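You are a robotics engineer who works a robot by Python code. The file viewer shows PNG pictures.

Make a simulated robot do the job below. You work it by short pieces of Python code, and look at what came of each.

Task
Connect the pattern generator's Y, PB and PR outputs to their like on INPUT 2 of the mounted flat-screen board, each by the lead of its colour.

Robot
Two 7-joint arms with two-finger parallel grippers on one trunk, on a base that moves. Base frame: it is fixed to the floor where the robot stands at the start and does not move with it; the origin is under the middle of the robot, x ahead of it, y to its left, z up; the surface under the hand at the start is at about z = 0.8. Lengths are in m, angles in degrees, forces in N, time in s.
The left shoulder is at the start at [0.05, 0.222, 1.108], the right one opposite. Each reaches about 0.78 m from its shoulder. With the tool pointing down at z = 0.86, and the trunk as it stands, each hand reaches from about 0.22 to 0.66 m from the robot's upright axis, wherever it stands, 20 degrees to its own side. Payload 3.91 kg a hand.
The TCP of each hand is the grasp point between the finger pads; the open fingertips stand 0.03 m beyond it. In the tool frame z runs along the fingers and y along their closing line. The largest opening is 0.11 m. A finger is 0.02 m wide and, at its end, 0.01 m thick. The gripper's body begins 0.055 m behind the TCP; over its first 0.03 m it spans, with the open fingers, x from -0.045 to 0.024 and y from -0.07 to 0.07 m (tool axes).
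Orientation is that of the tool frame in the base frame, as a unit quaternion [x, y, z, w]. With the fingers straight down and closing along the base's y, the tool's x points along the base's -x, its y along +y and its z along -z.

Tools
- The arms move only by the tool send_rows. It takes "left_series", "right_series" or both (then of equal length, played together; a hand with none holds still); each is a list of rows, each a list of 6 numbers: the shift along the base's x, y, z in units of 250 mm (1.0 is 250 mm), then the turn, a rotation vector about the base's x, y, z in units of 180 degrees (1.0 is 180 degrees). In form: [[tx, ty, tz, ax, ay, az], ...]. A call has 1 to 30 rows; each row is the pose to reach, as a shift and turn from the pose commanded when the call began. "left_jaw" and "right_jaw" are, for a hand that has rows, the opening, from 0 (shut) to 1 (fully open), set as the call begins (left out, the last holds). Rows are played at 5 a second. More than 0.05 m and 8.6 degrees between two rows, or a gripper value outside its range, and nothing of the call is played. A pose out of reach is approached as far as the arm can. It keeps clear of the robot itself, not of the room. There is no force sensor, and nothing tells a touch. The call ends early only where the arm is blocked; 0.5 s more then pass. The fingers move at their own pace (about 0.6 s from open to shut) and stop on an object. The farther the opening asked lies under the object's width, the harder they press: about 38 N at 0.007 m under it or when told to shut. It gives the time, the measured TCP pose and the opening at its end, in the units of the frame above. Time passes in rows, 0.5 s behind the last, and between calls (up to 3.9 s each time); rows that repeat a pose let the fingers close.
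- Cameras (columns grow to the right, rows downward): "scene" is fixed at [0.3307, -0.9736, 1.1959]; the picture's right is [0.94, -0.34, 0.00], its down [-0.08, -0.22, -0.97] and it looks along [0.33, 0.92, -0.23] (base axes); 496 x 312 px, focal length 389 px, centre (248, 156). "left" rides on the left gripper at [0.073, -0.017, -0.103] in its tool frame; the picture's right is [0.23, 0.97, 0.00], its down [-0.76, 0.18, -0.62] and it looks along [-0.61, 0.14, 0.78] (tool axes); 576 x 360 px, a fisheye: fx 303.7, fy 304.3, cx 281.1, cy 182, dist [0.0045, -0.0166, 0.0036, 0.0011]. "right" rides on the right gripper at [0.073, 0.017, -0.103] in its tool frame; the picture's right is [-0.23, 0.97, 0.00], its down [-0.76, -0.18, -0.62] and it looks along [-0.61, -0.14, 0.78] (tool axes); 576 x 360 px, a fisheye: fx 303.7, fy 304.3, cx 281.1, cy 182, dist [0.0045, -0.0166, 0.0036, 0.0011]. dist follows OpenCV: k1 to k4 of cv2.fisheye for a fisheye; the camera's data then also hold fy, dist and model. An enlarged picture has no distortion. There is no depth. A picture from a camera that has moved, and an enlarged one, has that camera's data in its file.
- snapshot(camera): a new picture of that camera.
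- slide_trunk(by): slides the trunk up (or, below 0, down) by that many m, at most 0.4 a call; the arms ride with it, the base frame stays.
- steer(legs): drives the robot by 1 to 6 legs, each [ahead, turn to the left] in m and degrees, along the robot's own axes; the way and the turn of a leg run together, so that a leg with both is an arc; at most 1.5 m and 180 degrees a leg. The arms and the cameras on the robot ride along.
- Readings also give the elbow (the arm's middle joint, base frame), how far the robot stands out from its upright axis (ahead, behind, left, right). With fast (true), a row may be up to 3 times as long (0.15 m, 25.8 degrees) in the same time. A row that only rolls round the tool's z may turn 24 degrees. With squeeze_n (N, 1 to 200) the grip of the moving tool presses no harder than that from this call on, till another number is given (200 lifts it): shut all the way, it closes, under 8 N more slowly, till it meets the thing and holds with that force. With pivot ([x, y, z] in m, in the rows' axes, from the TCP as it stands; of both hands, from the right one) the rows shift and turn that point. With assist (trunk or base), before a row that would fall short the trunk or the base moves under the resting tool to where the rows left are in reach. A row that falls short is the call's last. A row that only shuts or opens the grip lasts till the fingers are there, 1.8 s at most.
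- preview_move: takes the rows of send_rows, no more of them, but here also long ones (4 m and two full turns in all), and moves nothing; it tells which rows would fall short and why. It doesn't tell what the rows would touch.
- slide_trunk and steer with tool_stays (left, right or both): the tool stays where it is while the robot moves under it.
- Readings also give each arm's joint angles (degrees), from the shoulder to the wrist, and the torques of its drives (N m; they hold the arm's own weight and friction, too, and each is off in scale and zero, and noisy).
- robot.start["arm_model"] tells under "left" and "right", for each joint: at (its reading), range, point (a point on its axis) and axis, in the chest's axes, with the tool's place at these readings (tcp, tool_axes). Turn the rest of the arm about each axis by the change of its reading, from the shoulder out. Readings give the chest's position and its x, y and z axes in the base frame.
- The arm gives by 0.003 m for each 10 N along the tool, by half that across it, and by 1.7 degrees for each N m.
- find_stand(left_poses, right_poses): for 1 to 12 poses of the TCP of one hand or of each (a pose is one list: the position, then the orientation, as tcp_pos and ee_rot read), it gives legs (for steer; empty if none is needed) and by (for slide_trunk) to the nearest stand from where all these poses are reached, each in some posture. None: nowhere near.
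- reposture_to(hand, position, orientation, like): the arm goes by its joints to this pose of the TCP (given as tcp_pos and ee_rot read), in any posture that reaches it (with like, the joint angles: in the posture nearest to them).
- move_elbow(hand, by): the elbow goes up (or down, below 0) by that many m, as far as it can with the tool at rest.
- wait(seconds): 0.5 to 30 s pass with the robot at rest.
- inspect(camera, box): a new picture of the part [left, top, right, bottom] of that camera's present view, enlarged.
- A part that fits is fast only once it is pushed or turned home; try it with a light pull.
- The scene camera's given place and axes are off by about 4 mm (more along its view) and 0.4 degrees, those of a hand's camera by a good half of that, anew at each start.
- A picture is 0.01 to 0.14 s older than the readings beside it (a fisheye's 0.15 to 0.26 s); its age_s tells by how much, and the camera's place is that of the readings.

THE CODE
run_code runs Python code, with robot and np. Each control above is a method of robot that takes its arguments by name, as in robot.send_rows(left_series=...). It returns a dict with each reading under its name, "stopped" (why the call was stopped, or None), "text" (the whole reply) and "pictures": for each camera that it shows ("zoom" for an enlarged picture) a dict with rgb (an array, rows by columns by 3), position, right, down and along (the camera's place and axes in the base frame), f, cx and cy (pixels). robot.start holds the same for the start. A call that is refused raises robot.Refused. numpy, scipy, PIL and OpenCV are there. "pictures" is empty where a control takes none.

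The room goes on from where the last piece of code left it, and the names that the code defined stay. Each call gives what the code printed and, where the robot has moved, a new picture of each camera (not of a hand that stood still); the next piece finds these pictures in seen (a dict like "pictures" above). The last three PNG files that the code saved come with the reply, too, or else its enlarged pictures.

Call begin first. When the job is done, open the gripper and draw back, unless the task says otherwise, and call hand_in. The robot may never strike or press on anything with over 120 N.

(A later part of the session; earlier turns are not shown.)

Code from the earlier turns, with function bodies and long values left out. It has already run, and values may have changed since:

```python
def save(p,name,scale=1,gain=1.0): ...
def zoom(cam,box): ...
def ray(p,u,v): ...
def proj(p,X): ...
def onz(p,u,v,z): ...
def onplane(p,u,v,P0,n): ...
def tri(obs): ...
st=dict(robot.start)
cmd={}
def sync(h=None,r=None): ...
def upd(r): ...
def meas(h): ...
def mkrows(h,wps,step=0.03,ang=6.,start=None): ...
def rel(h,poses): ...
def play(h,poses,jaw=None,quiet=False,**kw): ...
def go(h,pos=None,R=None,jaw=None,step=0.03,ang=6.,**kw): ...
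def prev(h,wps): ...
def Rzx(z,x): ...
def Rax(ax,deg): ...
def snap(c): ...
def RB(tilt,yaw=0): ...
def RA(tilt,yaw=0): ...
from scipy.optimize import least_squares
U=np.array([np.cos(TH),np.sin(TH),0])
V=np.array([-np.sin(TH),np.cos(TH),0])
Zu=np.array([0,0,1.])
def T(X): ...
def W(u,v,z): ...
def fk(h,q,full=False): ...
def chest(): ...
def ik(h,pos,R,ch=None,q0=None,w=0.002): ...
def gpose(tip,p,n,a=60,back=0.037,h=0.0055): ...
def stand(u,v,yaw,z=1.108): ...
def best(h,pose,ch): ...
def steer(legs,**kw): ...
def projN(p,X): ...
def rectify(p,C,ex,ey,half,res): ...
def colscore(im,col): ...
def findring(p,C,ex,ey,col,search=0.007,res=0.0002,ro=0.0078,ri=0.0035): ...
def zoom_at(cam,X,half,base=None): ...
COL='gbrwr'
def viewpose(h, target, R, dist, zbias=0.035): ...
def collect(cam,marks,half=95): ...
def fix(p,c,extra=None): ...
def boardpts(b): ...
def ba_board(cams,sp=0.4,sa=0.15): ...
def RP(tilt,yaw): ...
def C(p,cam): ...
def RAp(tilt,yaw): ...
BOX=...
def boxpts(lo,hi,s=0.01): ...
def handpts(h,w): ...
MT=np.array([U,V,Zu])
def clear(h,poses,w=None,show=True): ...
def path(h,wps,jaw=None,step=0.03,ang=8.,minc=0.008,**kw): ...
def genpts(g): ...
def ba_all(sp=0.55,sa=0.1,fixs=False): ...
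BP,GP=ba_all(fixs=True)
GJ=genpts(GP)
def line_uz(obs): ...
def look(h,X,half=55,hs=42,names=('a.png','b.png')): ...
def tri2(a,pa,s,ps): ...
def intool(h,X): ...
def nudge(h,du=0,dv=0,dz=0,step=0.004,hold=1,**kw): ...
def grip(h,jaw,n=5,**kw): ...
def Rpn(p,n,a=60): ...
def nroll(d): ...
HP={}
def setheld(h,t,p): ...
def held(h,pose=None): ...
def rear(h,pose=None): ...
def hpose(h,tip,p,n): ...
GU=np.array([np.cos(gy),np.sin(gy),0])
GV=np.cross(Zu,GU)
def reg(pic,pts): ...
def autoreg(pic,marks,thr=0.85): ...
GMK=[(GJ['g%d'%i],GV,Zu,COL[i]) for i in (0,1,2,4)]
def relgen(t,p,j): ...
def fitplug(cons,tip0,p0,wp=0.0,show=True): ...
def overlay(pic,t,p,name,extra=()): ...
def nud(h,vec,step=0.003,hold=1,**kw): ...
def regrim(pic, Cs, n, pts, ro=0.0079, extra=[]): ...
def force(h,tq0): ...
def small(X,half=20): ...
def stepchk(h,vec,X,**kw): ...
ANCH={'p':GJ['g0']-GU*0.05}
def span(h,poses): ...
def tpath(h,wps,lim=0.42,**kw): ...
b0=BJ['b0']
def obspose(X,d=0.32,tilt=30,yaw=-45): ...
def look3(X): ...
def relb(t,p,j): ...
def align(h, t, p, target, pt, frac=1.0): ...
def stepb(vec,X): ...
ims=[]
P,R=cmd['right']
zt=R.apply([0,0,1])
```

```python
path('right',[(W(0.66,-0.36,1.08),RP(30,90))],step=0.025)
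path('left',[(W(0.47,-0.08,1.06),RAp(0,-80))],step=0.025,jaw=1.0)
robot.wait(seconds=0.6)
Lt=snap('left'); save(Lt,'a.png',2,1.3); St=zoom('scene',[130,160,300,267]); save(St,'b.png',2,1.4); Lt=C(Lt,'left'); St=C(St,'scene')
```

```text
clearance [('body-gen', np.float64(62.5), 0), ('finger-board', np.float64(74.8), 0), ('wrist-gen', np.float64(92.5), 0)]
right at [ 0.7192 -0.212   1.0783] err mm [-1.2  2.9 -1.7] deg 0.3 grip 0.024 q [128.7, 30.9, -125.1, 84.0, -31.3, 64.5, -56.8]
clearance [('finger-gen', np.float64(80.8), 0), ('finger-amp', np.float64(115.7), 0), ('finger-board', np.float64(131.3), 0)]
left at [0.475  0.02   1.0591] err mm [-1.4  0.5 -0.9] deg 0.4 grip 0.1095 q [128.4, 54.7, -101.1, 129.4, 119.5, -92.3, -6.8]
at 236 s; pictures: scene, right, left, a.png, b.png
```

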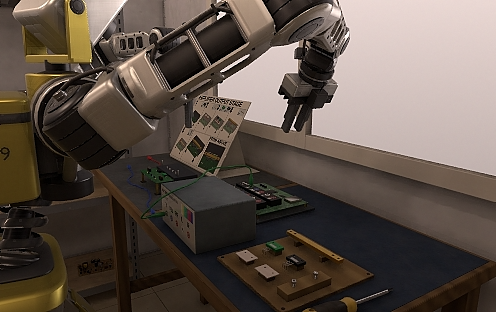

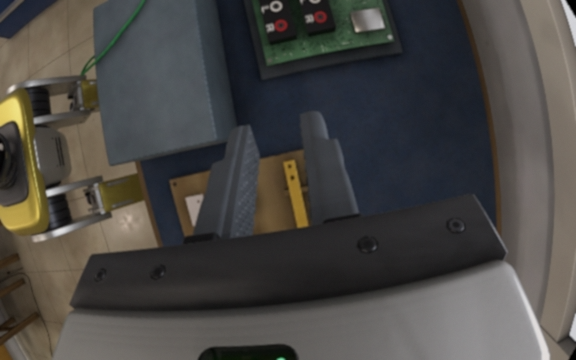

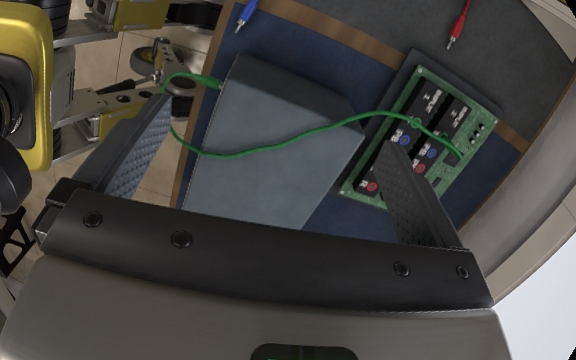

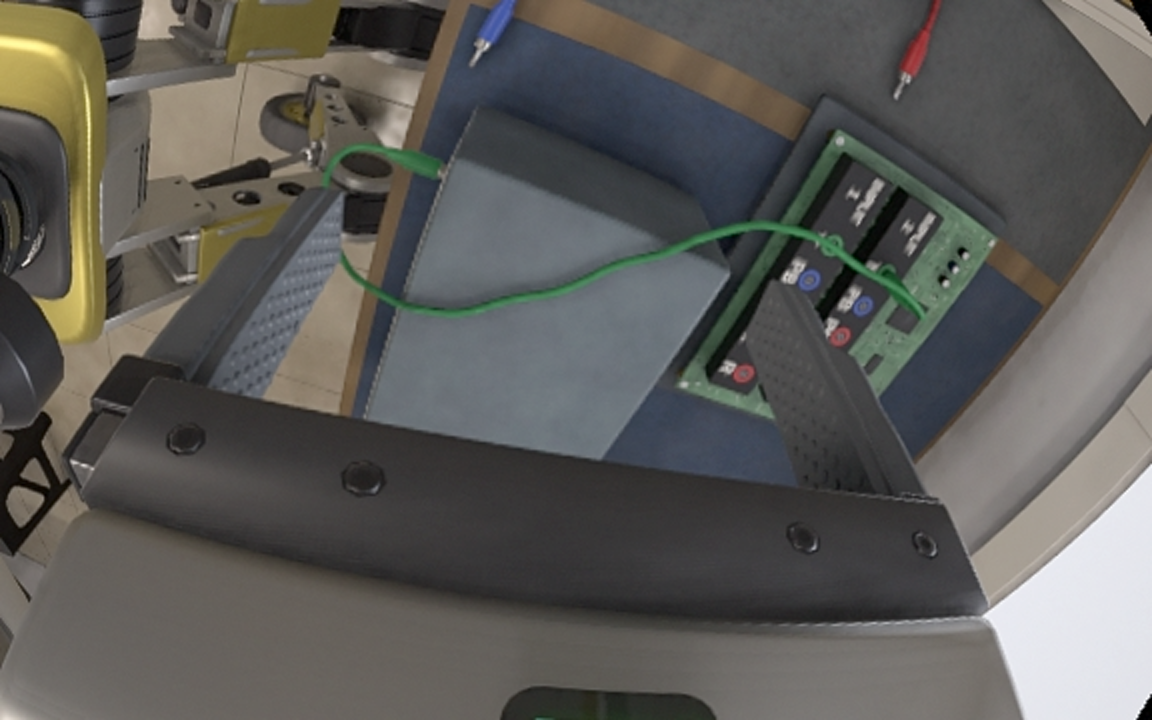

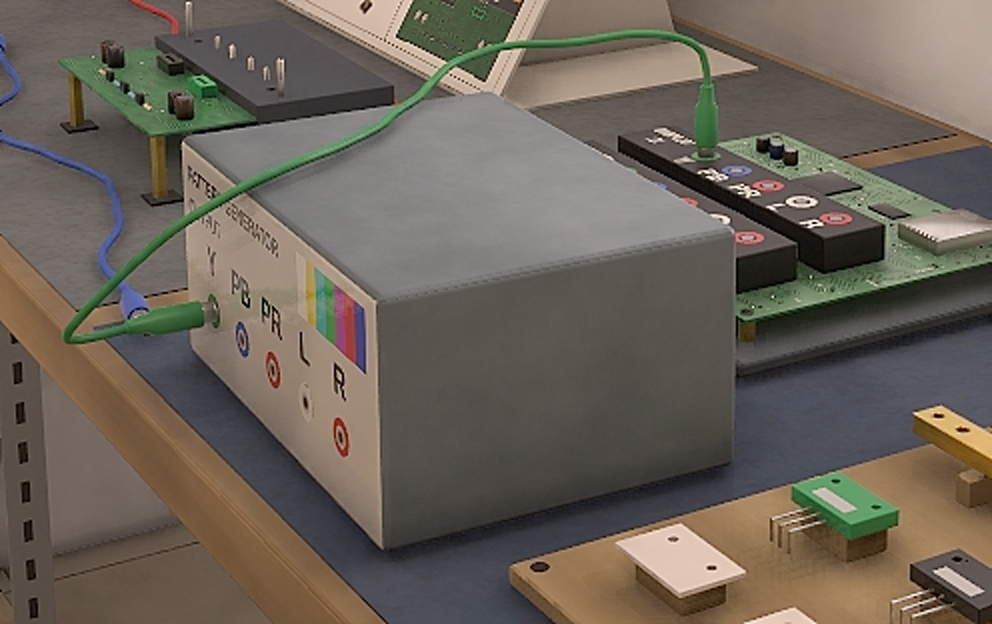

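```python
def dens(pl,n=12):
    pl=np.array(pl,float); return np.vstack([np.linspace(pl[i],pl[i+1],n,endpoint=False) for i in range(len(pl)-1)]+[pl[-1:]])
def curve3(p1,l1,p2,l2,lo=None):
    D=dens(l2); out=[]
    for u,v in l1:
        c=[]
        for w in D:
            X,e=tri([(p1,u/2,v/2),(p2,w[0]/2,w[1]/2)]); c.append((e[0],T(X)))
        es=np.array([k[0] for k in c]); idx=[i for i in range(len(es)) if es[i]<1.0 and es[i]<=es[max(i-1,0)] and es[i]<=es[min(i+1,len(es)-1)]]
        print((u,v),[np.round(c[i][1],3) for i in idx])
l1=[(390,153),(350,149),(330,170),(345,262),(370,288),(400,305),(460,314),(560,290),(650,258),(760,227),(850,260),(922,315)]
l2=[(128,327),(95,335),(68,339),(72,325),(110,285),(160,238),(230,192),(300,162),(380,125),(445,68),(500,47),(600,40),(670,36),(703,55),(707,85)]
curve3(Lt,l1,St,l2)
```

```text
(390, 153) [array([ 0.394, -0.148,  0.835]), array([ 0.397, -0.139,  0.857])]
(350, 149) [array([ 0.371, -0.153,  0.837]), array([ 0.372, -0.15 ,  0.844])]
(330, 170) [array([ 0.363, -0.167,  0.843])]
(345, 262) [array([ 0.393, -0.194,  0.887])]
(370, 288) [array([ 0.412, -0.197,  0.899])]
(400, 305) [array([ 0.43 , -0.197,  0.905])]
(460, 314) [array([ 0.46 , -0.187,  0.909])]
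(560, 290) [array([ 0.503, -0.156,  0.907])]
(650, 258) [array([ 0.536, -0.123,  0.907])]
(760, 227) [array([ 0.576, -0.085,  0.907])]
(850, 260) [array([ 0.631, -0.078,  0.908])]
(922, 315) [array([ 0.709, -0.088,  0.896]), array([ 0.712, -0.089,  0.893])]
at 236 s; pictures: none, as the robot has not moved
```

```python
for vv in (-0.235,-0.125):
    for h,R in (('left',RAp(0,0)),('left',RP(0,0)),('right',RP(0,0)),('right',RAp(0,0))):
        print(vv,h,best(h,(W(0.408,vv,0.905),R),stand(0.0,-0.263,0)))
K={'genPB':('left',gpose(W(0.444,-0.186,0.835),U,Zu)),'genPR':('left',gpose(W(0.41,-0.222,0.835),U,Zu)),
   'brdPB':('right',gpose(W(0.714,-0.119,0.827),-Zu,-V)),
   'blueA':('right',gpose(W(0.4206,-0.09,0.8075),-V,Zu)),'blueB':('left',gpose(W(0.50,0.477,0.8075),V,Zu)),
   'redA':('right',gpose(W(0.6676,0.007,0.8075),-V,Zu)),'redB':('left',gpose(W(0.608,0.587,0.8075),V,Zu))}
for sd,ks in [((0.05,-0.06,0),['blueA','blueB']),((0.05,-0.06,10),['blueA','blueB']),((0.0,-0.06,-20),['genPB','genPR']),((0.0,-0.06,-30),['genPB','genPR']),((0.17,-0.06,0),['brdPB']),((0.17,-0.06,-12),['brdPB']),((0.15,-0.06,25),['redA','redB']),((0.19,-0.06,25),['redA','redB'])]:
    print(sd)
    for n in ks: print('  ',n,best(K[n][0],K[n][1],stand(*sd)))
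```

```text
-0.235 left err 0.0 margin 37 q [  99   19 -103  100   97  -78   79] elbow [0.33 0.04 1.15]
-0.235 left err 0.0 margin 31 q [  93   20  -96  100   92  -84 -101] elbow [0.34 0.04 1.12]
-0.235 right err 0.0 margin 32 q [ 95   9 -99  92 -85  82  81] elbow [ 0.35 -0.51  1.13]
-0.235 right err 0.0 margin 30 q [ 93  10 -95  92  92 -85  82] elbow [ 0.35 -0.52  1.12]
-0.125 left err 0.0 margin 32 q [  96   40 -100  110   92  -83   70] elbow [0.29 0.14 1.13]
-0.125 left err 0.0 margin 29 q [  92   41  -95  110   90  -86 -110] elbow [0.29 0.14 1.11]
-0.125 right err 0.0 margin 11 q [ 86 -12 -88  68 -94  91  80] elbow [ 0.34 -0.4   1.09]
-0.125 right err 0.0 margin 11 q [  86  -12  -88   68  -94   91 -100] elbow [ 0.34 -0.4   1.09]
(0.05, -0.06, 0)
   blueA err 0.0 margin 13 q [  87   -8 -108   80  -91  102   -2] elbow [ 0.39 -0.22  1.09]
   blueB err 0.0 margin 30 q [  84   66 -102   87   60  -85  118] elbow [0.24 0.42 1.09]
(0.05, -0.06, 10)
   blueA err 0.0 margin 12 q [  86    5 -107   91  -91  103    6] elbow [ 0.43 -0.23  1.08]
   blueB err 0.0 margin 30 q [  83   48 -101   77   61  -85  114] elbow [0.23 0.41 1.08]
(0.0, -0.06, -20)
   genPB err 0.0 margin 22 q [  86   13 -102  108   55  -93  119] elbow [0.41 0.07 1.08]
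   genPR err 0.0 margin 20 q [  86    4 -102  104   57  -95  123] elbow [0.4  0.03 1.08]
(0.0, -0.06, -30)
   genPB err 0.0 margin 18 q [  85   24 -102  117   55  -97  125] elbow [0.45 0.06 1.08]
   genPR err 0.0 margin 18 q [  88   14 -104  112   59  -97  131] elbow [0.43 0.01 1.09]
(0.17, -0.06, 0)
   brdPB err 0.0 margin 53 q [ 76  35 -94  65 -31  55 -89] elbow [ 0.47 -0.44  1.05]
(0.17, -0.06, -12)
   brdPB err 0.0 margin 34 q [ 77  11 -95  43 -29  65 -93] elbow [ 0.45 -0.39  1.04]
(0.15, -0.06, 25)
   redA err 0.0 margin 14 q [  86    2 -110   48  -89  101  -19] elbow [ 0.55 -0.11  1.08]
   redB err 2.1 margin 6 q [  80    8 -100    8   71  -66   73] elbow [0.36 0.31 1.05]
(0.19, -0.06, 25)
   redA err 0.0 margin 13 q [  87    5 -108   61  -89  102   -9] elbow [ 0.6  -0.12  1.08]
   redB err 0.0 margin 41 q [ 81  28 -97  44  62 -74  89] elbow [0.33 0.39 1.06]
at 236 s; pictures: none, as the robot has not moved
```

```python
BOX['gen']=([0.4265,-0.325,0.8],[0.585,-0.10,0.902])
r=steer([[-0.17,0]])
path('right',[(W(0.45,-0.50,1.15),RP(0,90))],step=0.025)
ok=path('left',[(W(0.38,-0.20,1.02),RAp(0,0)),(W(0.405,-0.235,0.98),RAp(0,0)),(W(0.405,-0.235,0.902),RAp(0,0))],jaw=0.0,step=0.02)
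save(zoom('scene',[120,150,260,238]),'b.png',2,1.4)
```

```text
stopped None robot uv [-0.0007 -0.2616] yaw rel 0.0 chest [-0.0005 -0.2626  1.1152]
clearance [('finger-gen', np.float64(163.7), 0), ('finger-jig', np.float64(213.6), 0), ('body-gen', np.float64(246.9), 0)]
right at [ 0.5432 -0.3961  1.1489] err mm [-0.9 -0.6 -1.1] deg 0.4 grip 0.024 q [142.8, 37.6, -126.9, 85.2, -50.8, 94.3, -54.4]
clearance [('finger-gen', np.float64(10.5), 16), ('body-gen', np.float64(55.0), 16), ('finger-table', np.float64(72.3), 16)]
left at [ 0.4436 -0.1439  0.9018] err mm [-1.4  1.8 -0.2] deg 0.1 grip 0.0002 q [112.2, 13.9, -120.7, 100.6, 108.7, -62.8, 76.5]
at 244 s; pictures: scene, right, left, b.png
```

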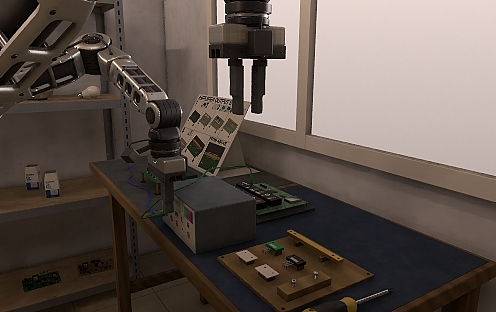

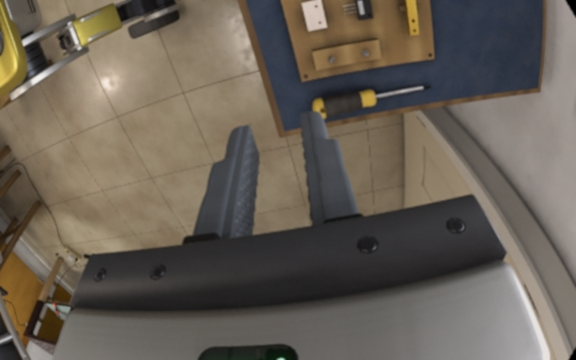

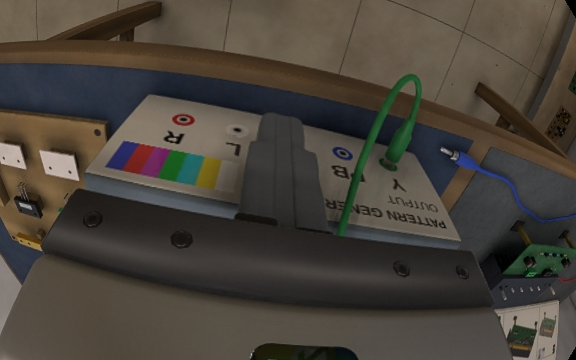

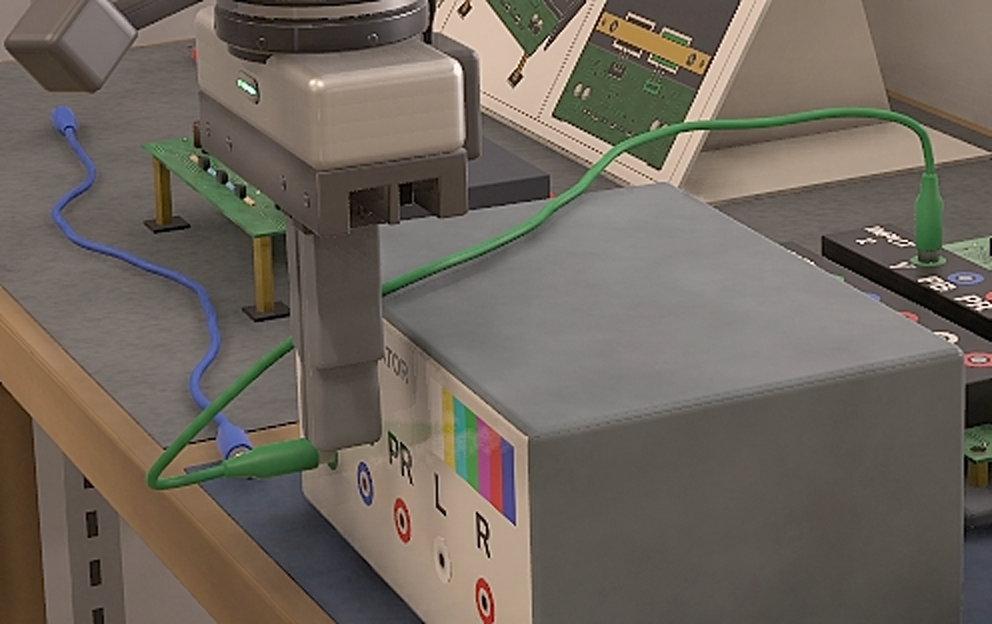

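```python
go('left',W(0.405,-0.135,0.902),step=0.006)
robot.wait(seconds=1); save(snap('left'),'a.png',1.5,1.3)
go('left',W(0.405,-0.215,0.902),step=0.008)
robot.wait(seconds=1); save(snap('left'),'b.png',1.5,1.3); save(zoom('scene',[120,150,290,257]),'c.png',2,1.4)
```

```text
left at [ 0.4245 -0.0459  0.9025] err mm [0.3 1.9 0.5] deg 0.2 grip 0.0002 q [115.3, 31.6, -125.8, 110.3, 104.2, -63.0, 68.7]
left at [ 0.4409 -0.1262  0.9029] err mm [ 0.  -0.1  0.9] deg 0.1 grip 0.0002 q [112.8, 17.2, -121.6, 102.7, 108.0, -62.8, 75.2]
at 252 s; pictures: scene, left, a.png, b.png, c.png
```

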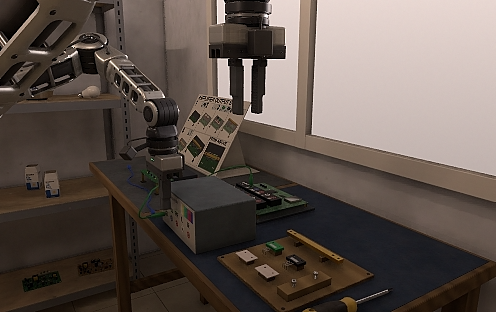

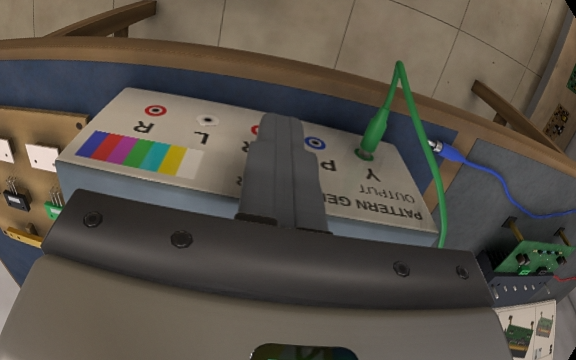

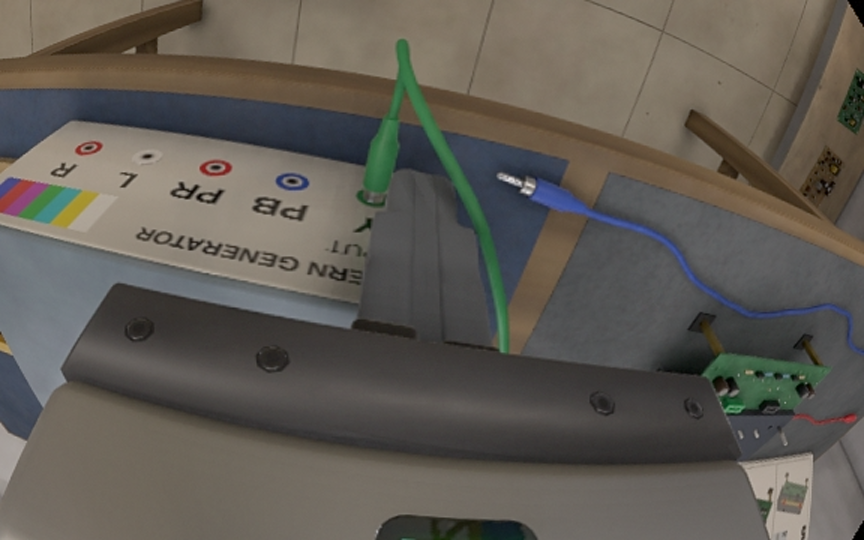

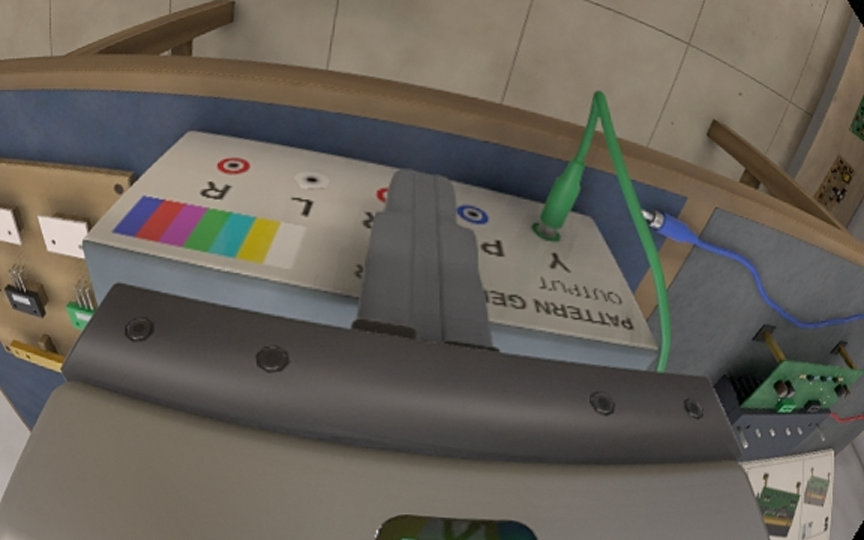

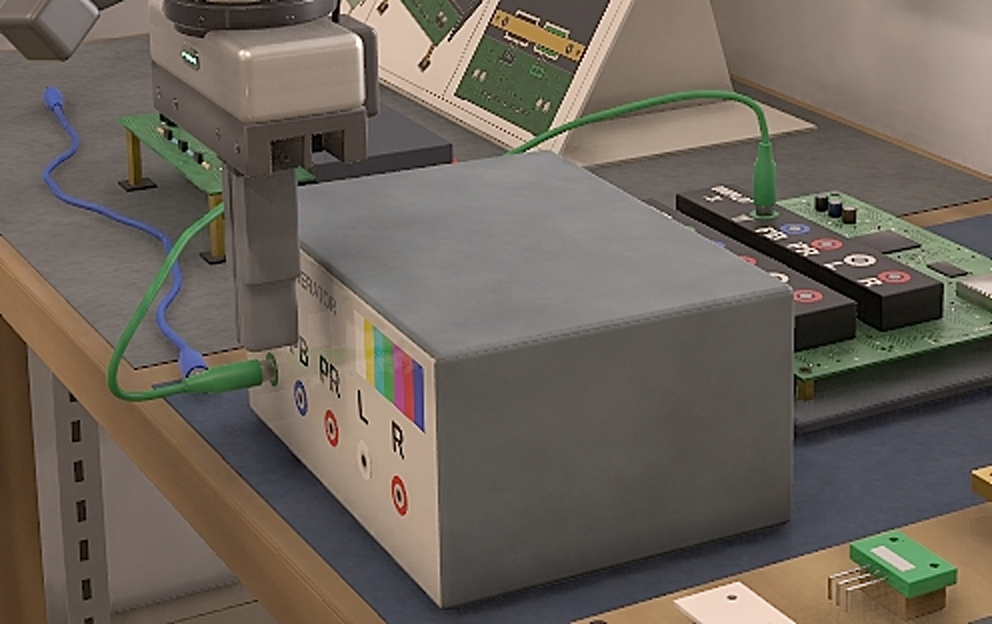

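```python
path('left',[(W(0.40,-0.215,1.0),RAp(0,0)),(W(0.46,-0.06,1.04),RAp(0,-80))],step=0.02,jaw=0.0)
grip('left',1.0,4)
Lt=snap('left'); save(Lt,'a.png',2,1.3); St=zoom('scene',[120,150,290,257]); save(St,'b.png',2,1.4); Lt=C(Lt,'left'); St=C(St,'scene')
```

```text
clearance [('finger-gen', np.float64(12.5), 0), ('body-gen', np.float64(74.6), 0), ('finger-table', np.float64(91.9), 0)]
left at [0.4631 0.0371 1.041 ] err mm [0.7 0.1 1. ] deg 0.3 grip 0.0002 q [118.5, 42.2, -107.6, 94.2, 110.9, -90.9, -31.2]
left at [0.4625 0.0364 1.0416] err mm [ 0.1 -0.6  1.6] deg 0.1 grip 0.1096 q [118.4, 42.1, -107.4, 94.2, 110.9, -90.9, -30.9]
at 257 s; pictures: scene, left, a.png, b.png
```

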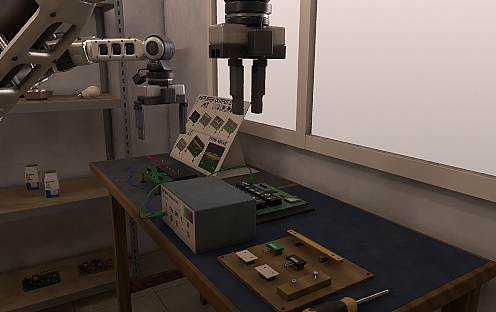

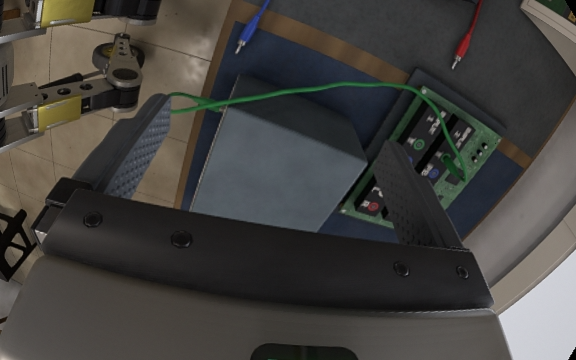

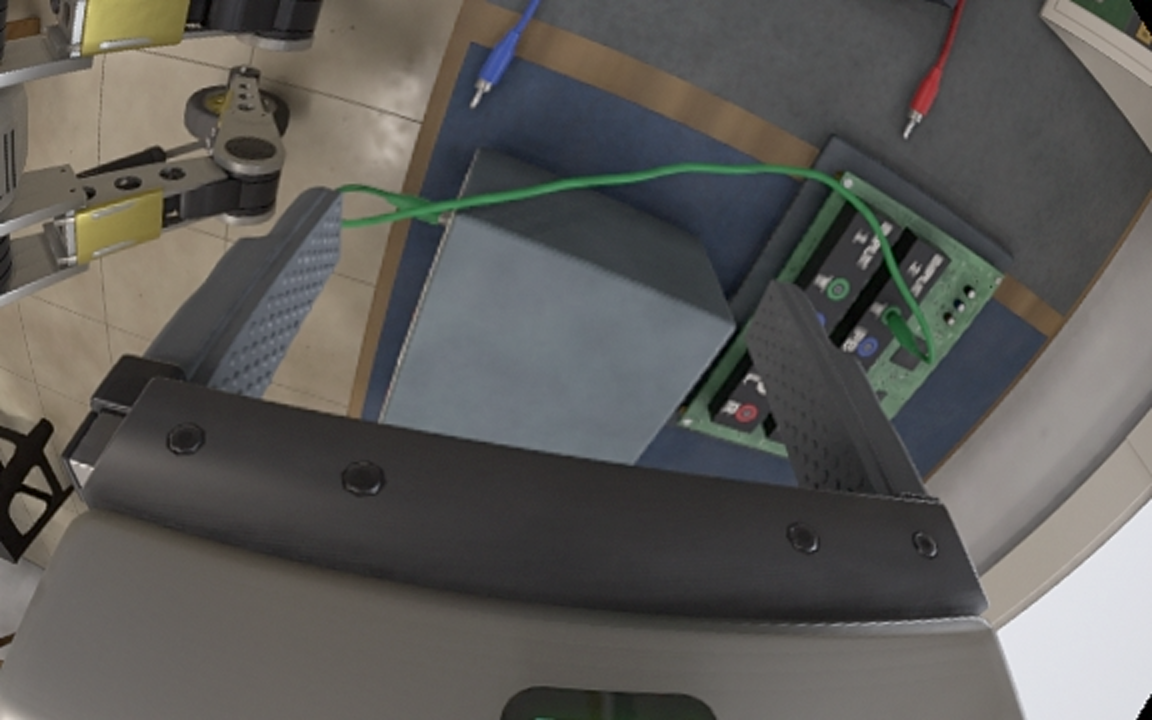

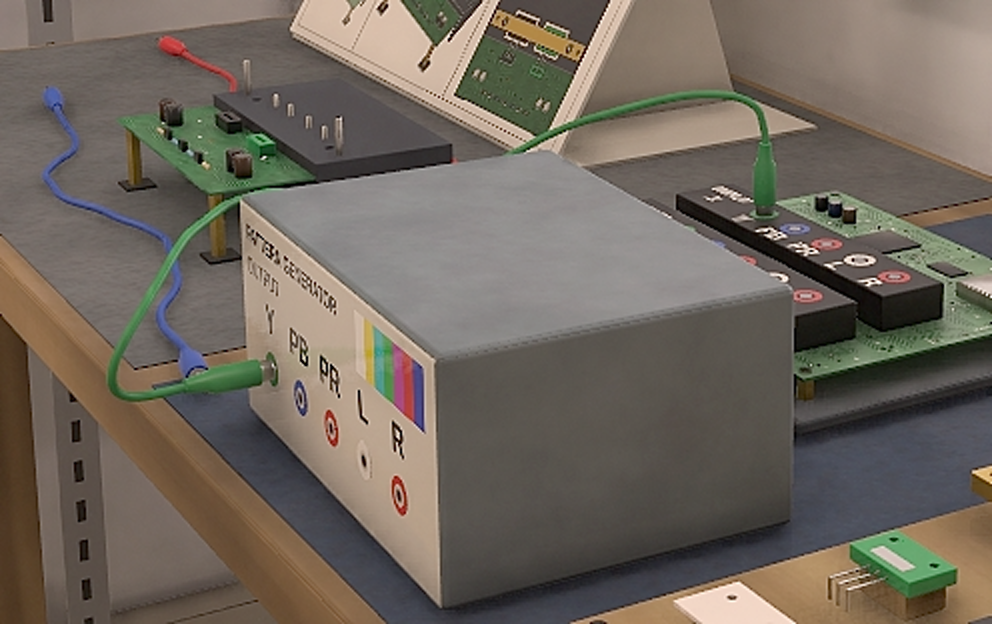

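```python
l1=[(345,224),(400,215),(470,202),(560,185),(700,168),(780,170),(850,192),(890,255),(930,355)]
l2=[(185,386),(140,397),(115,388),(115,360),(140,310),(180,245),(215,210),(260,192),(330,186),(420,178),(515,150),(560,128),(640,103),(710,93),(750,102),(766,135)]
curve3(Lt,l1,St,l2)
print('blue tip',T(onz(Lt,473/2,107/2,0.8052)),'rear',T(onz(Lt,520/2,30/2,0.8052)))
print('red tip',T(onz(Lt,906/2,137/2,0.8052)),'rear',T(onz(Lt,941/2,66/2,0.8052)))
def regen():
    global GJ,GU,GV,GP,GMK
    obs=[]
    for i in (1,2,4):
        zz=C(zoom_at('scene',GJ['g%d'%i],42),'scene'); uv,sc=findring(zz,GJ['g%d'%i],GV,Zu,COL[i],search=0.01)
        if uv is not None and sc>0.8: obs.append((i,zz,uv))
    def f(x):
        P=genpts(np.r_[x[0],x[1],GP[2],x[2],GP[4]])
        return np.r_[np.concatenate([projN(z,P['g%d'%i])-uv for i,z,uv in obs])/0.1,(x[:2]-GP[:2])/3]
    r=least_squares(f,[GP[0],GP[1],GP[3]]); print([o[0] for o in obs],'old',GP,'new',r.x,np.round(r.fun,1))
    GP=np.r_[r.x[0],r.x[1],GP[2],r.x[2],GP[4]]; GJ=genpts(GP); gy=np.radians(GP[3]); GU=np.array([np.cos(gy),np.sin(gy),0]); GV=np.cross(Zu,GU)
    GMK=[(GJ['g%d'%i],GV,Zu,COL[i]) for i in (0,1,2,4)]; print({k:T(v) for k,v in GJ.items()})
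GP0=GP.copy(); regen()
```

```text
(345, 224) [array([ 0.374, -0.169,  0.843]), array([ 0.382, -0.148,  0.88 ])]
(400, 215) [array([ 0.409, -0.125,  0.895])]
(470, 202) [array([ 0.437, -0.106,  0.898])]
(560, 185) [array([ 0.472, -0.086,  0.892])]
(700, 168) [array([ 0.529, -0.056,  0.879])]
(780, 170) [array([ 0.567, -0.04 ,  0.875])]
(850, 192) [array([ 0.606, -0.031,  0.878])]
(890, 255) [array([ 0.639, -0.046,  0.892])]
(930, 355) [array([ 0.702, -0.082,  0.901]), array([ 0.712, -0.085,  0.892])]
blue tip [ 0.4204 -0.0916  0.8052] rear [ 0.4286 -0.0405  0.8052]
red tip [0.6662 0.01   0.8052] rear [0.6609 0.0628 0.8052]
[1, 2, 4] old [449.5066 -57.7102 834.7953  11.5938  35.9068] new [451.9845 -56.01    10.808 ] [-0.5 -0.8  0.8  1.  -0.2 -0.3  0.8  0.6]
{'g0': array([ 0.4305, -0.1488,  0.8348]), 'g1': array([ 0.4297, -0.1847,  0.8348]), 'g2': array([ 0.429 , -0.2206,  0.8348]), 'g3': array([ 0.4282, -0.2565,  0.8348]), 'g4': array([ 0.4275, -0.2924,  0.8348])}
at 257 s; pictures: 453_zoom.png, 455_zoom.png, 457_zoom.png
```

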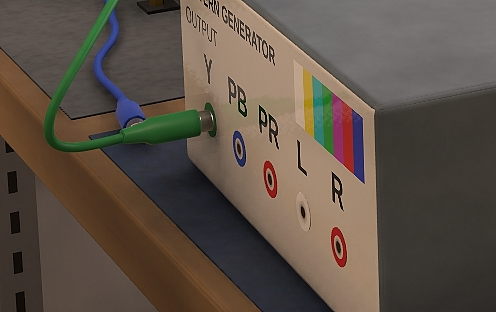

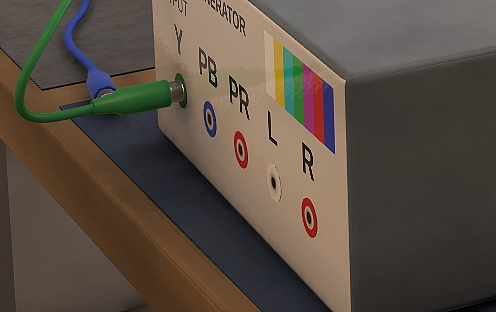

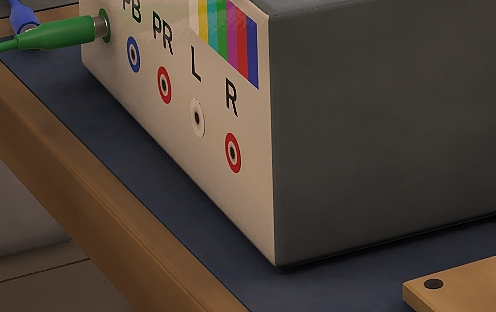

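```python
GREEN=np.array([[0.394,-0.148,0.835],[0.365,-0.155,0.85],[0.382,-0.148,0.88],[0.409,-0.125,0.895],[0.437,-0.106,0.898],[0.472,-0.086,0.892],[0.529,-0.056,0.879],[0.567,-0.04,0.875],[0.606,-0.031,0.878],[0.639,-0.046,0.892],[0.69,-0.078,0.915],[0.712,-0.09,0.895],[0.713,-0.091,0.845]])
CAB={'green':dens(GREEN,6)}
def cabclear(h,poses,w=None):
    w=st[h+'_grip_width'] if w is None else w; P=handpts(h,w); res={}
    for cn,Cc in CAB.items():
        for pn,pts in P.items():
            res[cn+'-'+pn]=min(np.linalg.norm(((R.apply(pts)+p)@MT.T)[:,None]-Cc[None],axis=2).min() for p,R in poses)
    print('cables',[(k,round(float(v)*1000)) for k,v in sorted(res.items(),key=lambda t:t[1])[:3]])
path('left',[(W(0.44,-0.04,1.08),RAp(0,-20))],step=0.025)
r=steer([[0,90],[0.205,0],[0,-90],[0.05,0]])
```

```text
clearance [('finger-gen', np.float64(115.6), 0), ('finger-amp', np.float64(183.2), 2), ('body-gen', np.float64(198.0), 0)]
left at [0.439  0.0539 1.0818] err mm [0.3 1.5 1.8] deg 0.4 grip 0.1096 q [128.6, 44.9, -113.5, 95.9, 117.0, -92.7, 26.2]
stopped None robot uv [ 0.0508 -0.0558] yaw rel -2.1999999999999993 chest [ 0.0526 -0.0575  1.115 ]
at 270 s; pictures: scene, right, left
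```

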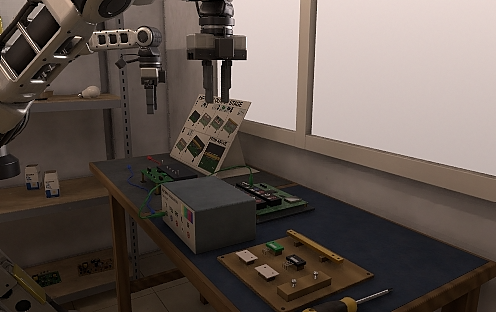

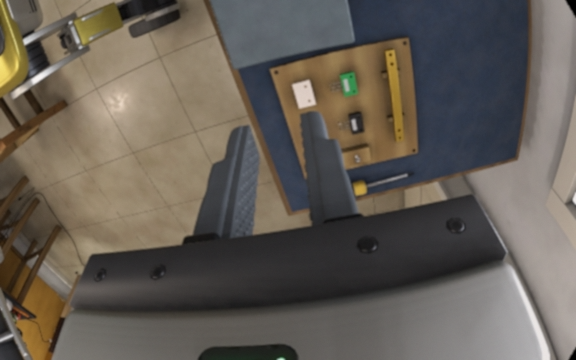

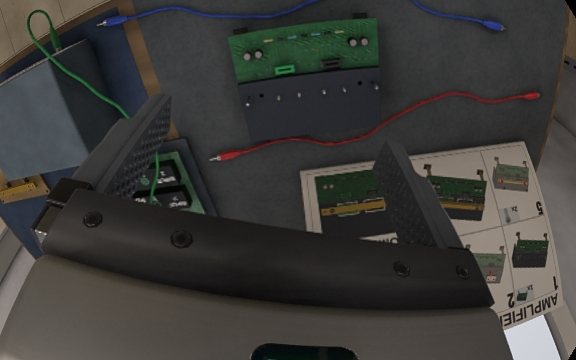

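```python
Lb=C(snap('left'),'left')
tB=onz(Lb,507,29,0.8047); rB=onz(Lb,484,23,0.8047); print(T(tB),T(rB))
pB=(tB-rB)/np.linalg.norm(tB-rB); tB=W(0.500,0.479,0.8047); print(T(pB))
g=gpose(tB,pB,Zu,back=0.0355,h=0.005)
ok=path('left',[(W(0.49,0.38,1.0),RAp(10,80)),(g[0]+Zu*0.035,g[1])],jaw=0.3,step=0.025)
robot.wait(seconds=0.5)
a,s=look('left',tB-pB*0.025,70,30)
```

```text
[0.5002 0.4771 0.8047] [0.4944 0.4319 0.8047]
[0.1271 0.9919 0.    ]
clearance [('finger-table', np.float64(35.0), 18), ('cam-amp', np.float64(44.0), 18), ('cam-table', np.float64(93.3), 18)]
left at [0.3939 0.5306 0.8671] err mm [ 1.  -0.2  1.4] deg 0.2 grip 0.0328 q [102.1, 72.6, -121.1, 95.7, 62.9, -81.0, 114.3]
at 275 s; pictures: scene, left, a.png, b.png
```

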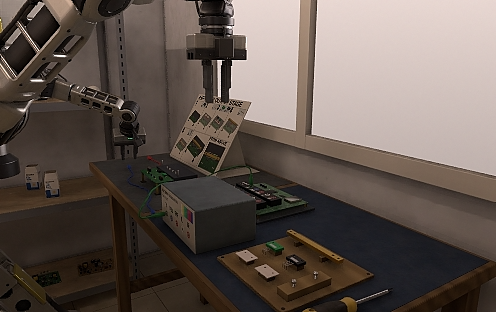

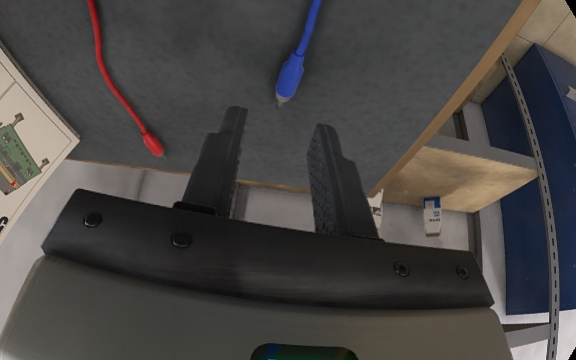

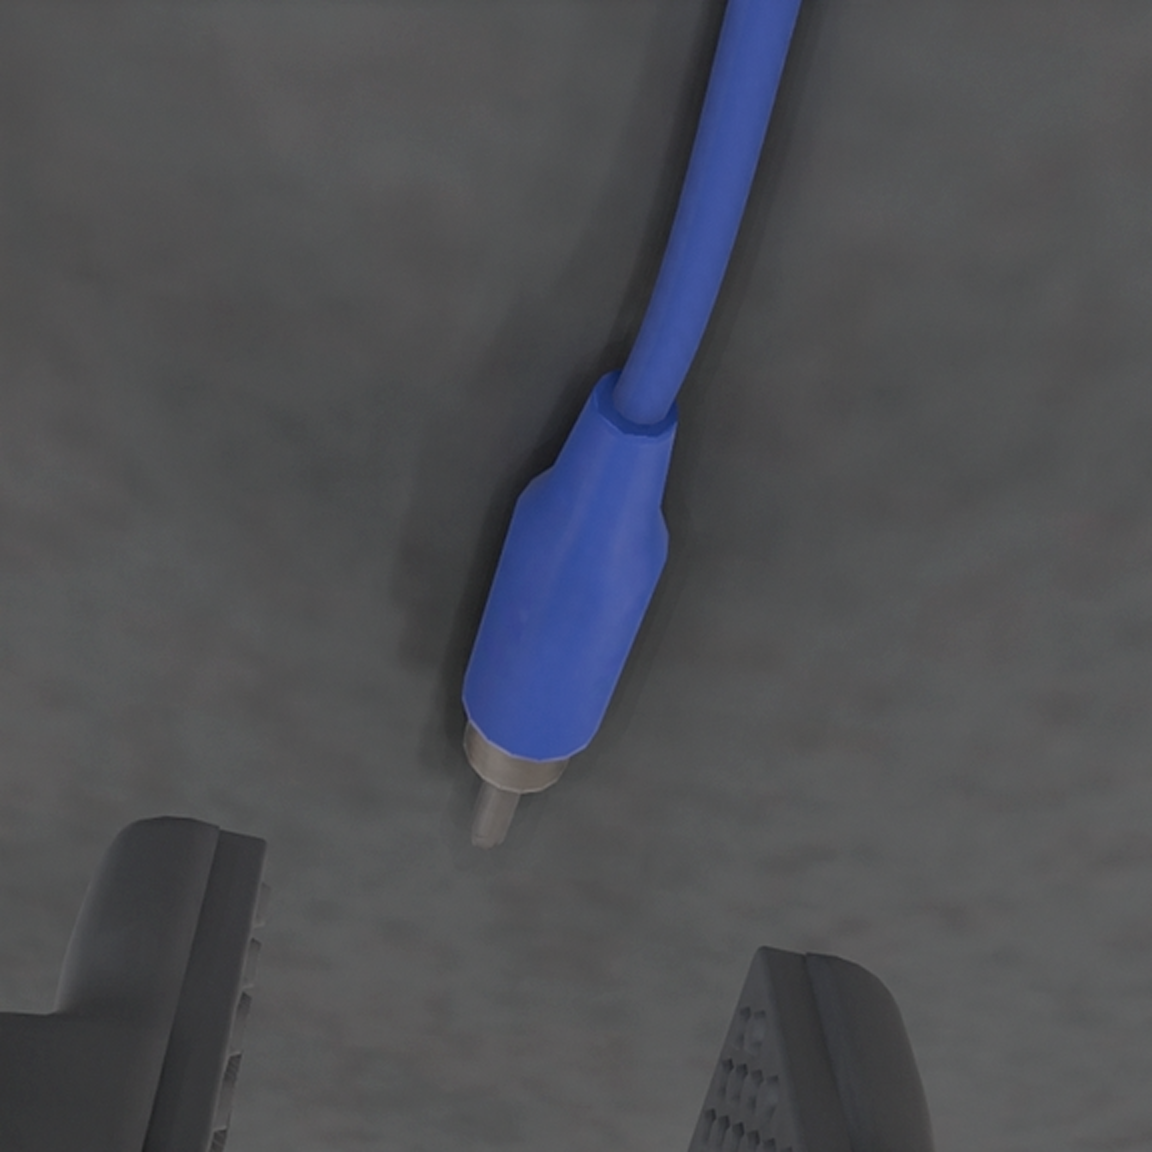

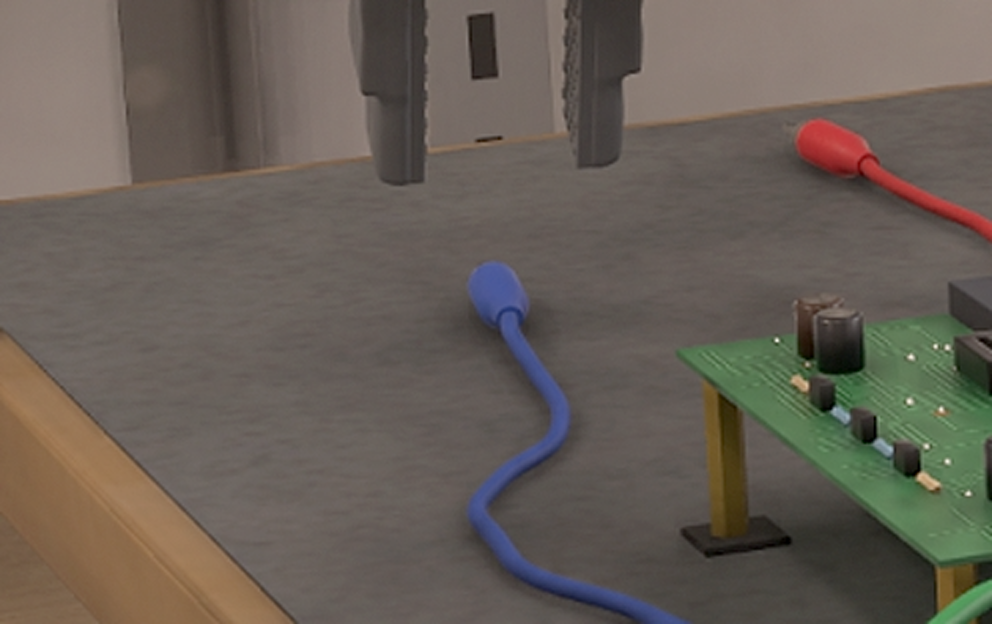

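```python
rB,e=tri2(a,(637,402),s,(510,318)); print('rear',T(rB),e)
for pa,ps in [((265,840),(578,166)),((763,947),(424,182))]:
    X,e=tri2(a,pa,s,ps); print('corner',T(X),e,intool('left',X))
for z in (rB[2],0.8047):
    t_=onz(a,487/2,838/2,z); r_=onz(a,637/2,402/2,z); print(z,T(t_),T(r_),np.linalg.norm(t_-r_))
```

```text
rear [0.4937 0.4294 0.8061] 0.04
corner [0.5144 0.4403 0.8375] 0.1 [ 0.0099 -0.0183  0.0284]
corner [0.48   0.4452 0.8371] 0.32 [0.0098 0.0164 0.029 ]
0.8061172483715363 [0.5006 0.4803 0.8061] [0.4936 0.4294 0.8061] 0.05133535756686841
0.8047 [0.5006 0.4822 0.8047] [0.4936 0.4307 0.8047] 0.05197022491881698
at 275 s; pictures: none, as the robot has not moved
```

```python
nudge('left',-1.4,2.3,-30,step=0.008); nudge('left',0,0,-5.5,step=0.003,hold=2)
tB=W(0.5006,0.4803,0.8055); pB=W(0.007,0.0509,0); pB/=np.linalg.norm(pB)
a,s=look('left',tB-pB*0.025,60,22)
```

```text
left at [0.3913 0.5317 0.8353] err mm [ 0.2 -1.  -0.4] deg 0.2 grip 0.0328 q [97.6, 71.5, -121.9, 94.1, 61.3, -76.6, 116.7]
left at [0.3915 0.5318 0.8306] err mm [ 0.4 -0.9  0.4] deg 0.2 grip 0.0328 q [96.9, 71.2, -121.9, 93.8, 61.2, -76.0, 117.1]
at 277 s; pictures: scene, left, a.png, b.png
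```

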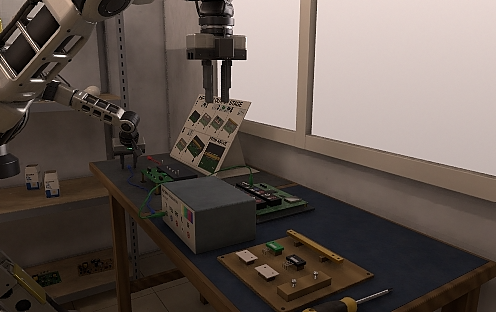

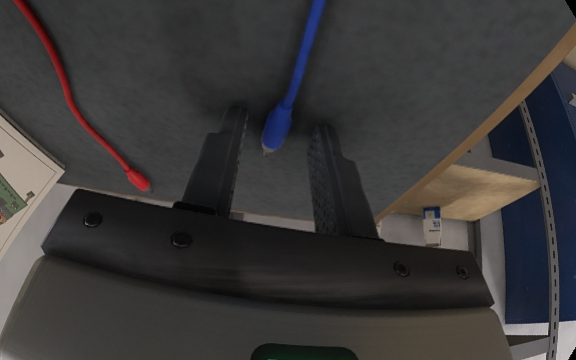

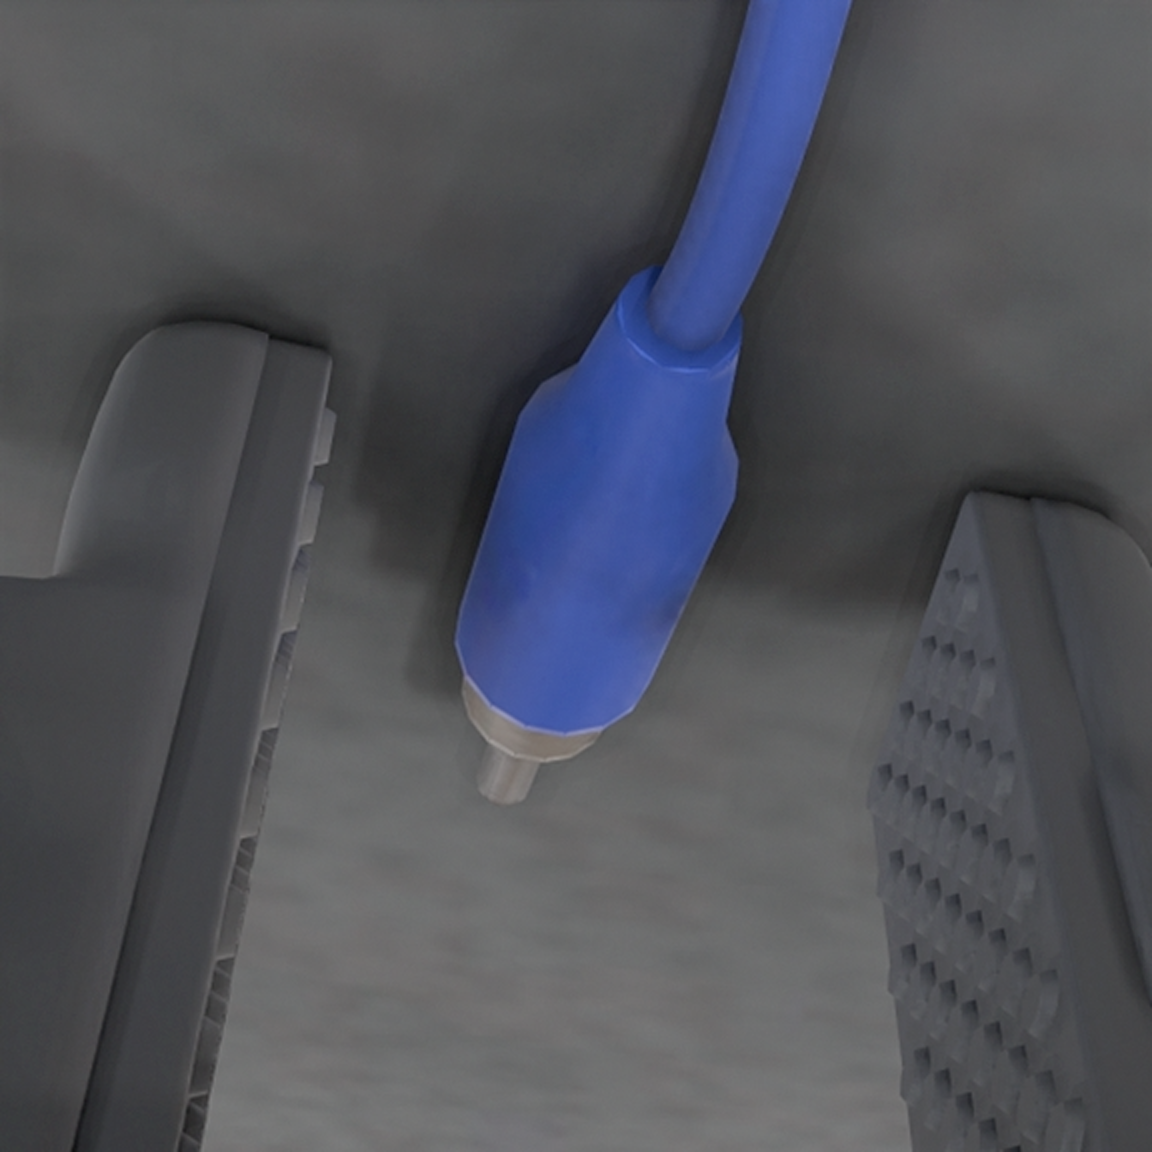

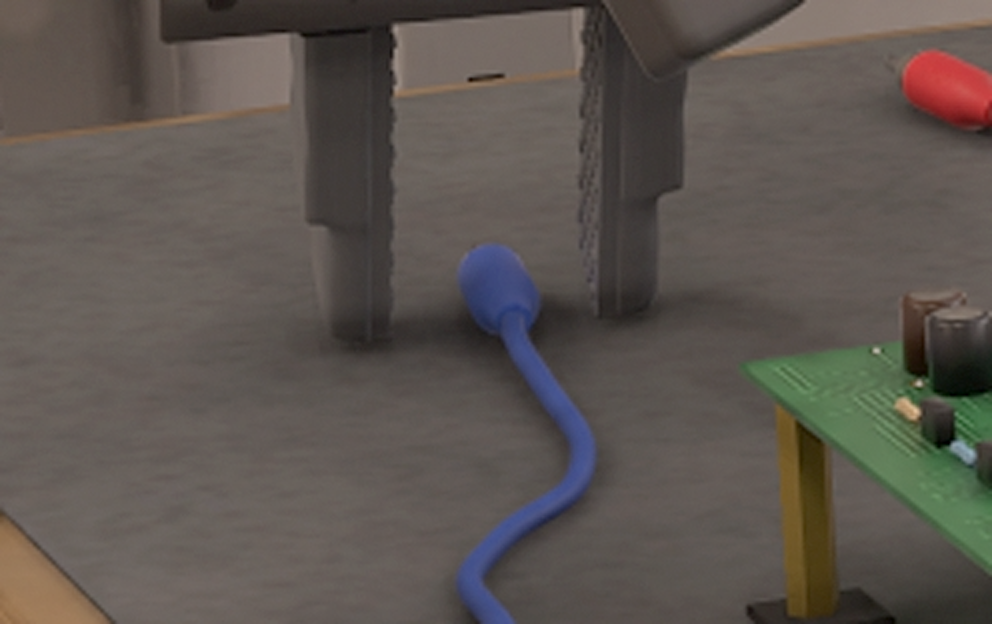

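```python
nudge('left',1,0.3,0)
grip('left',0.16,3); grip('left',0.0,5)
aL=zoom_at('left',tB-pB*0.025,60); save(aL,'c.png',2,1.3)
setheld('left',W(0.5006,0.4803,0.8052),pB)
tA=W(0.4204,-0.0916,0.8052); pA=W(0.4204-0.4286,-0.0916+0.0405,0); pA/=np.linalg.norm(pA)
g=gpose(tA,pA,Zu,back=0.0355,h=0.005)
wps=[(W(0.44,-0.10,1.06),g[1]),(g[0]+Zu*0.10+V*0.03,g[1]),(g[0]+Zu*0.035+V*0.01,g[1])]
cabclear('right',mkrows('right',wps+[g])[-12:],0.033); clear('right',[g],0.033)
ok=path('right',wps,jaw=0.3,step=0.025)
robot.wait(seconds=0.5)
a,s=look('right',tA-pA*0.025,70,30)
```

```text
left at [0.3926 0.5316 0.8313] err mm [ 0.6 -1.6  1.1] deg 0.2 grip 0.0328 q [96.9, 71.0, -121.9, 93.4, 61.3, -75.9, 116.9]
left at [0.3926 0.5316 0.8313] err mm [ 0.6 -1.6  1.1] deg 0.2 grip 0.0178 q [96.8, 71.0, -121.9, 93.4, 61.3, -75.9, 116.9]
left at [0.3926 0.5317 0.8313] err mm [ 0.6 -1.5  1.1] deg 0.2 grip 0.0101 q [96.8, 71.0, -121.9, 93.4, 61.3, -75.9, 116.9]
left tip in tool [-0.0237 -0.0006  0.0437] dir [-0.8672 -0.0075  0.4979] a=60.1 yaw=-0.4
cables [('green-body', 14), ('green-finger', 38), ('green-wrist', 52)]
clearance [('finger-table', np.float64(0.5), 0), ('cam-amp', np.float64(3.5), 0), ('finger-gen', np.float64(22.2), 0)]
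clearance [('cam-amp', np.float64(28.5), 19), ('finger-gen', np.float64(32.2), 19), ('finger-table', np.float64(35.5), 19)]
right at [0.4255 0.0493 0.8684] err mm [-0.6 -0.1  2.2] deg 0.3 grip 0.0331 q [99.9, -15.3, -119.0, 73.8, -70.8, 93.2, -1.4]
at 285 s; pictures: scene, right, left, c.png, a.png, b.png
```

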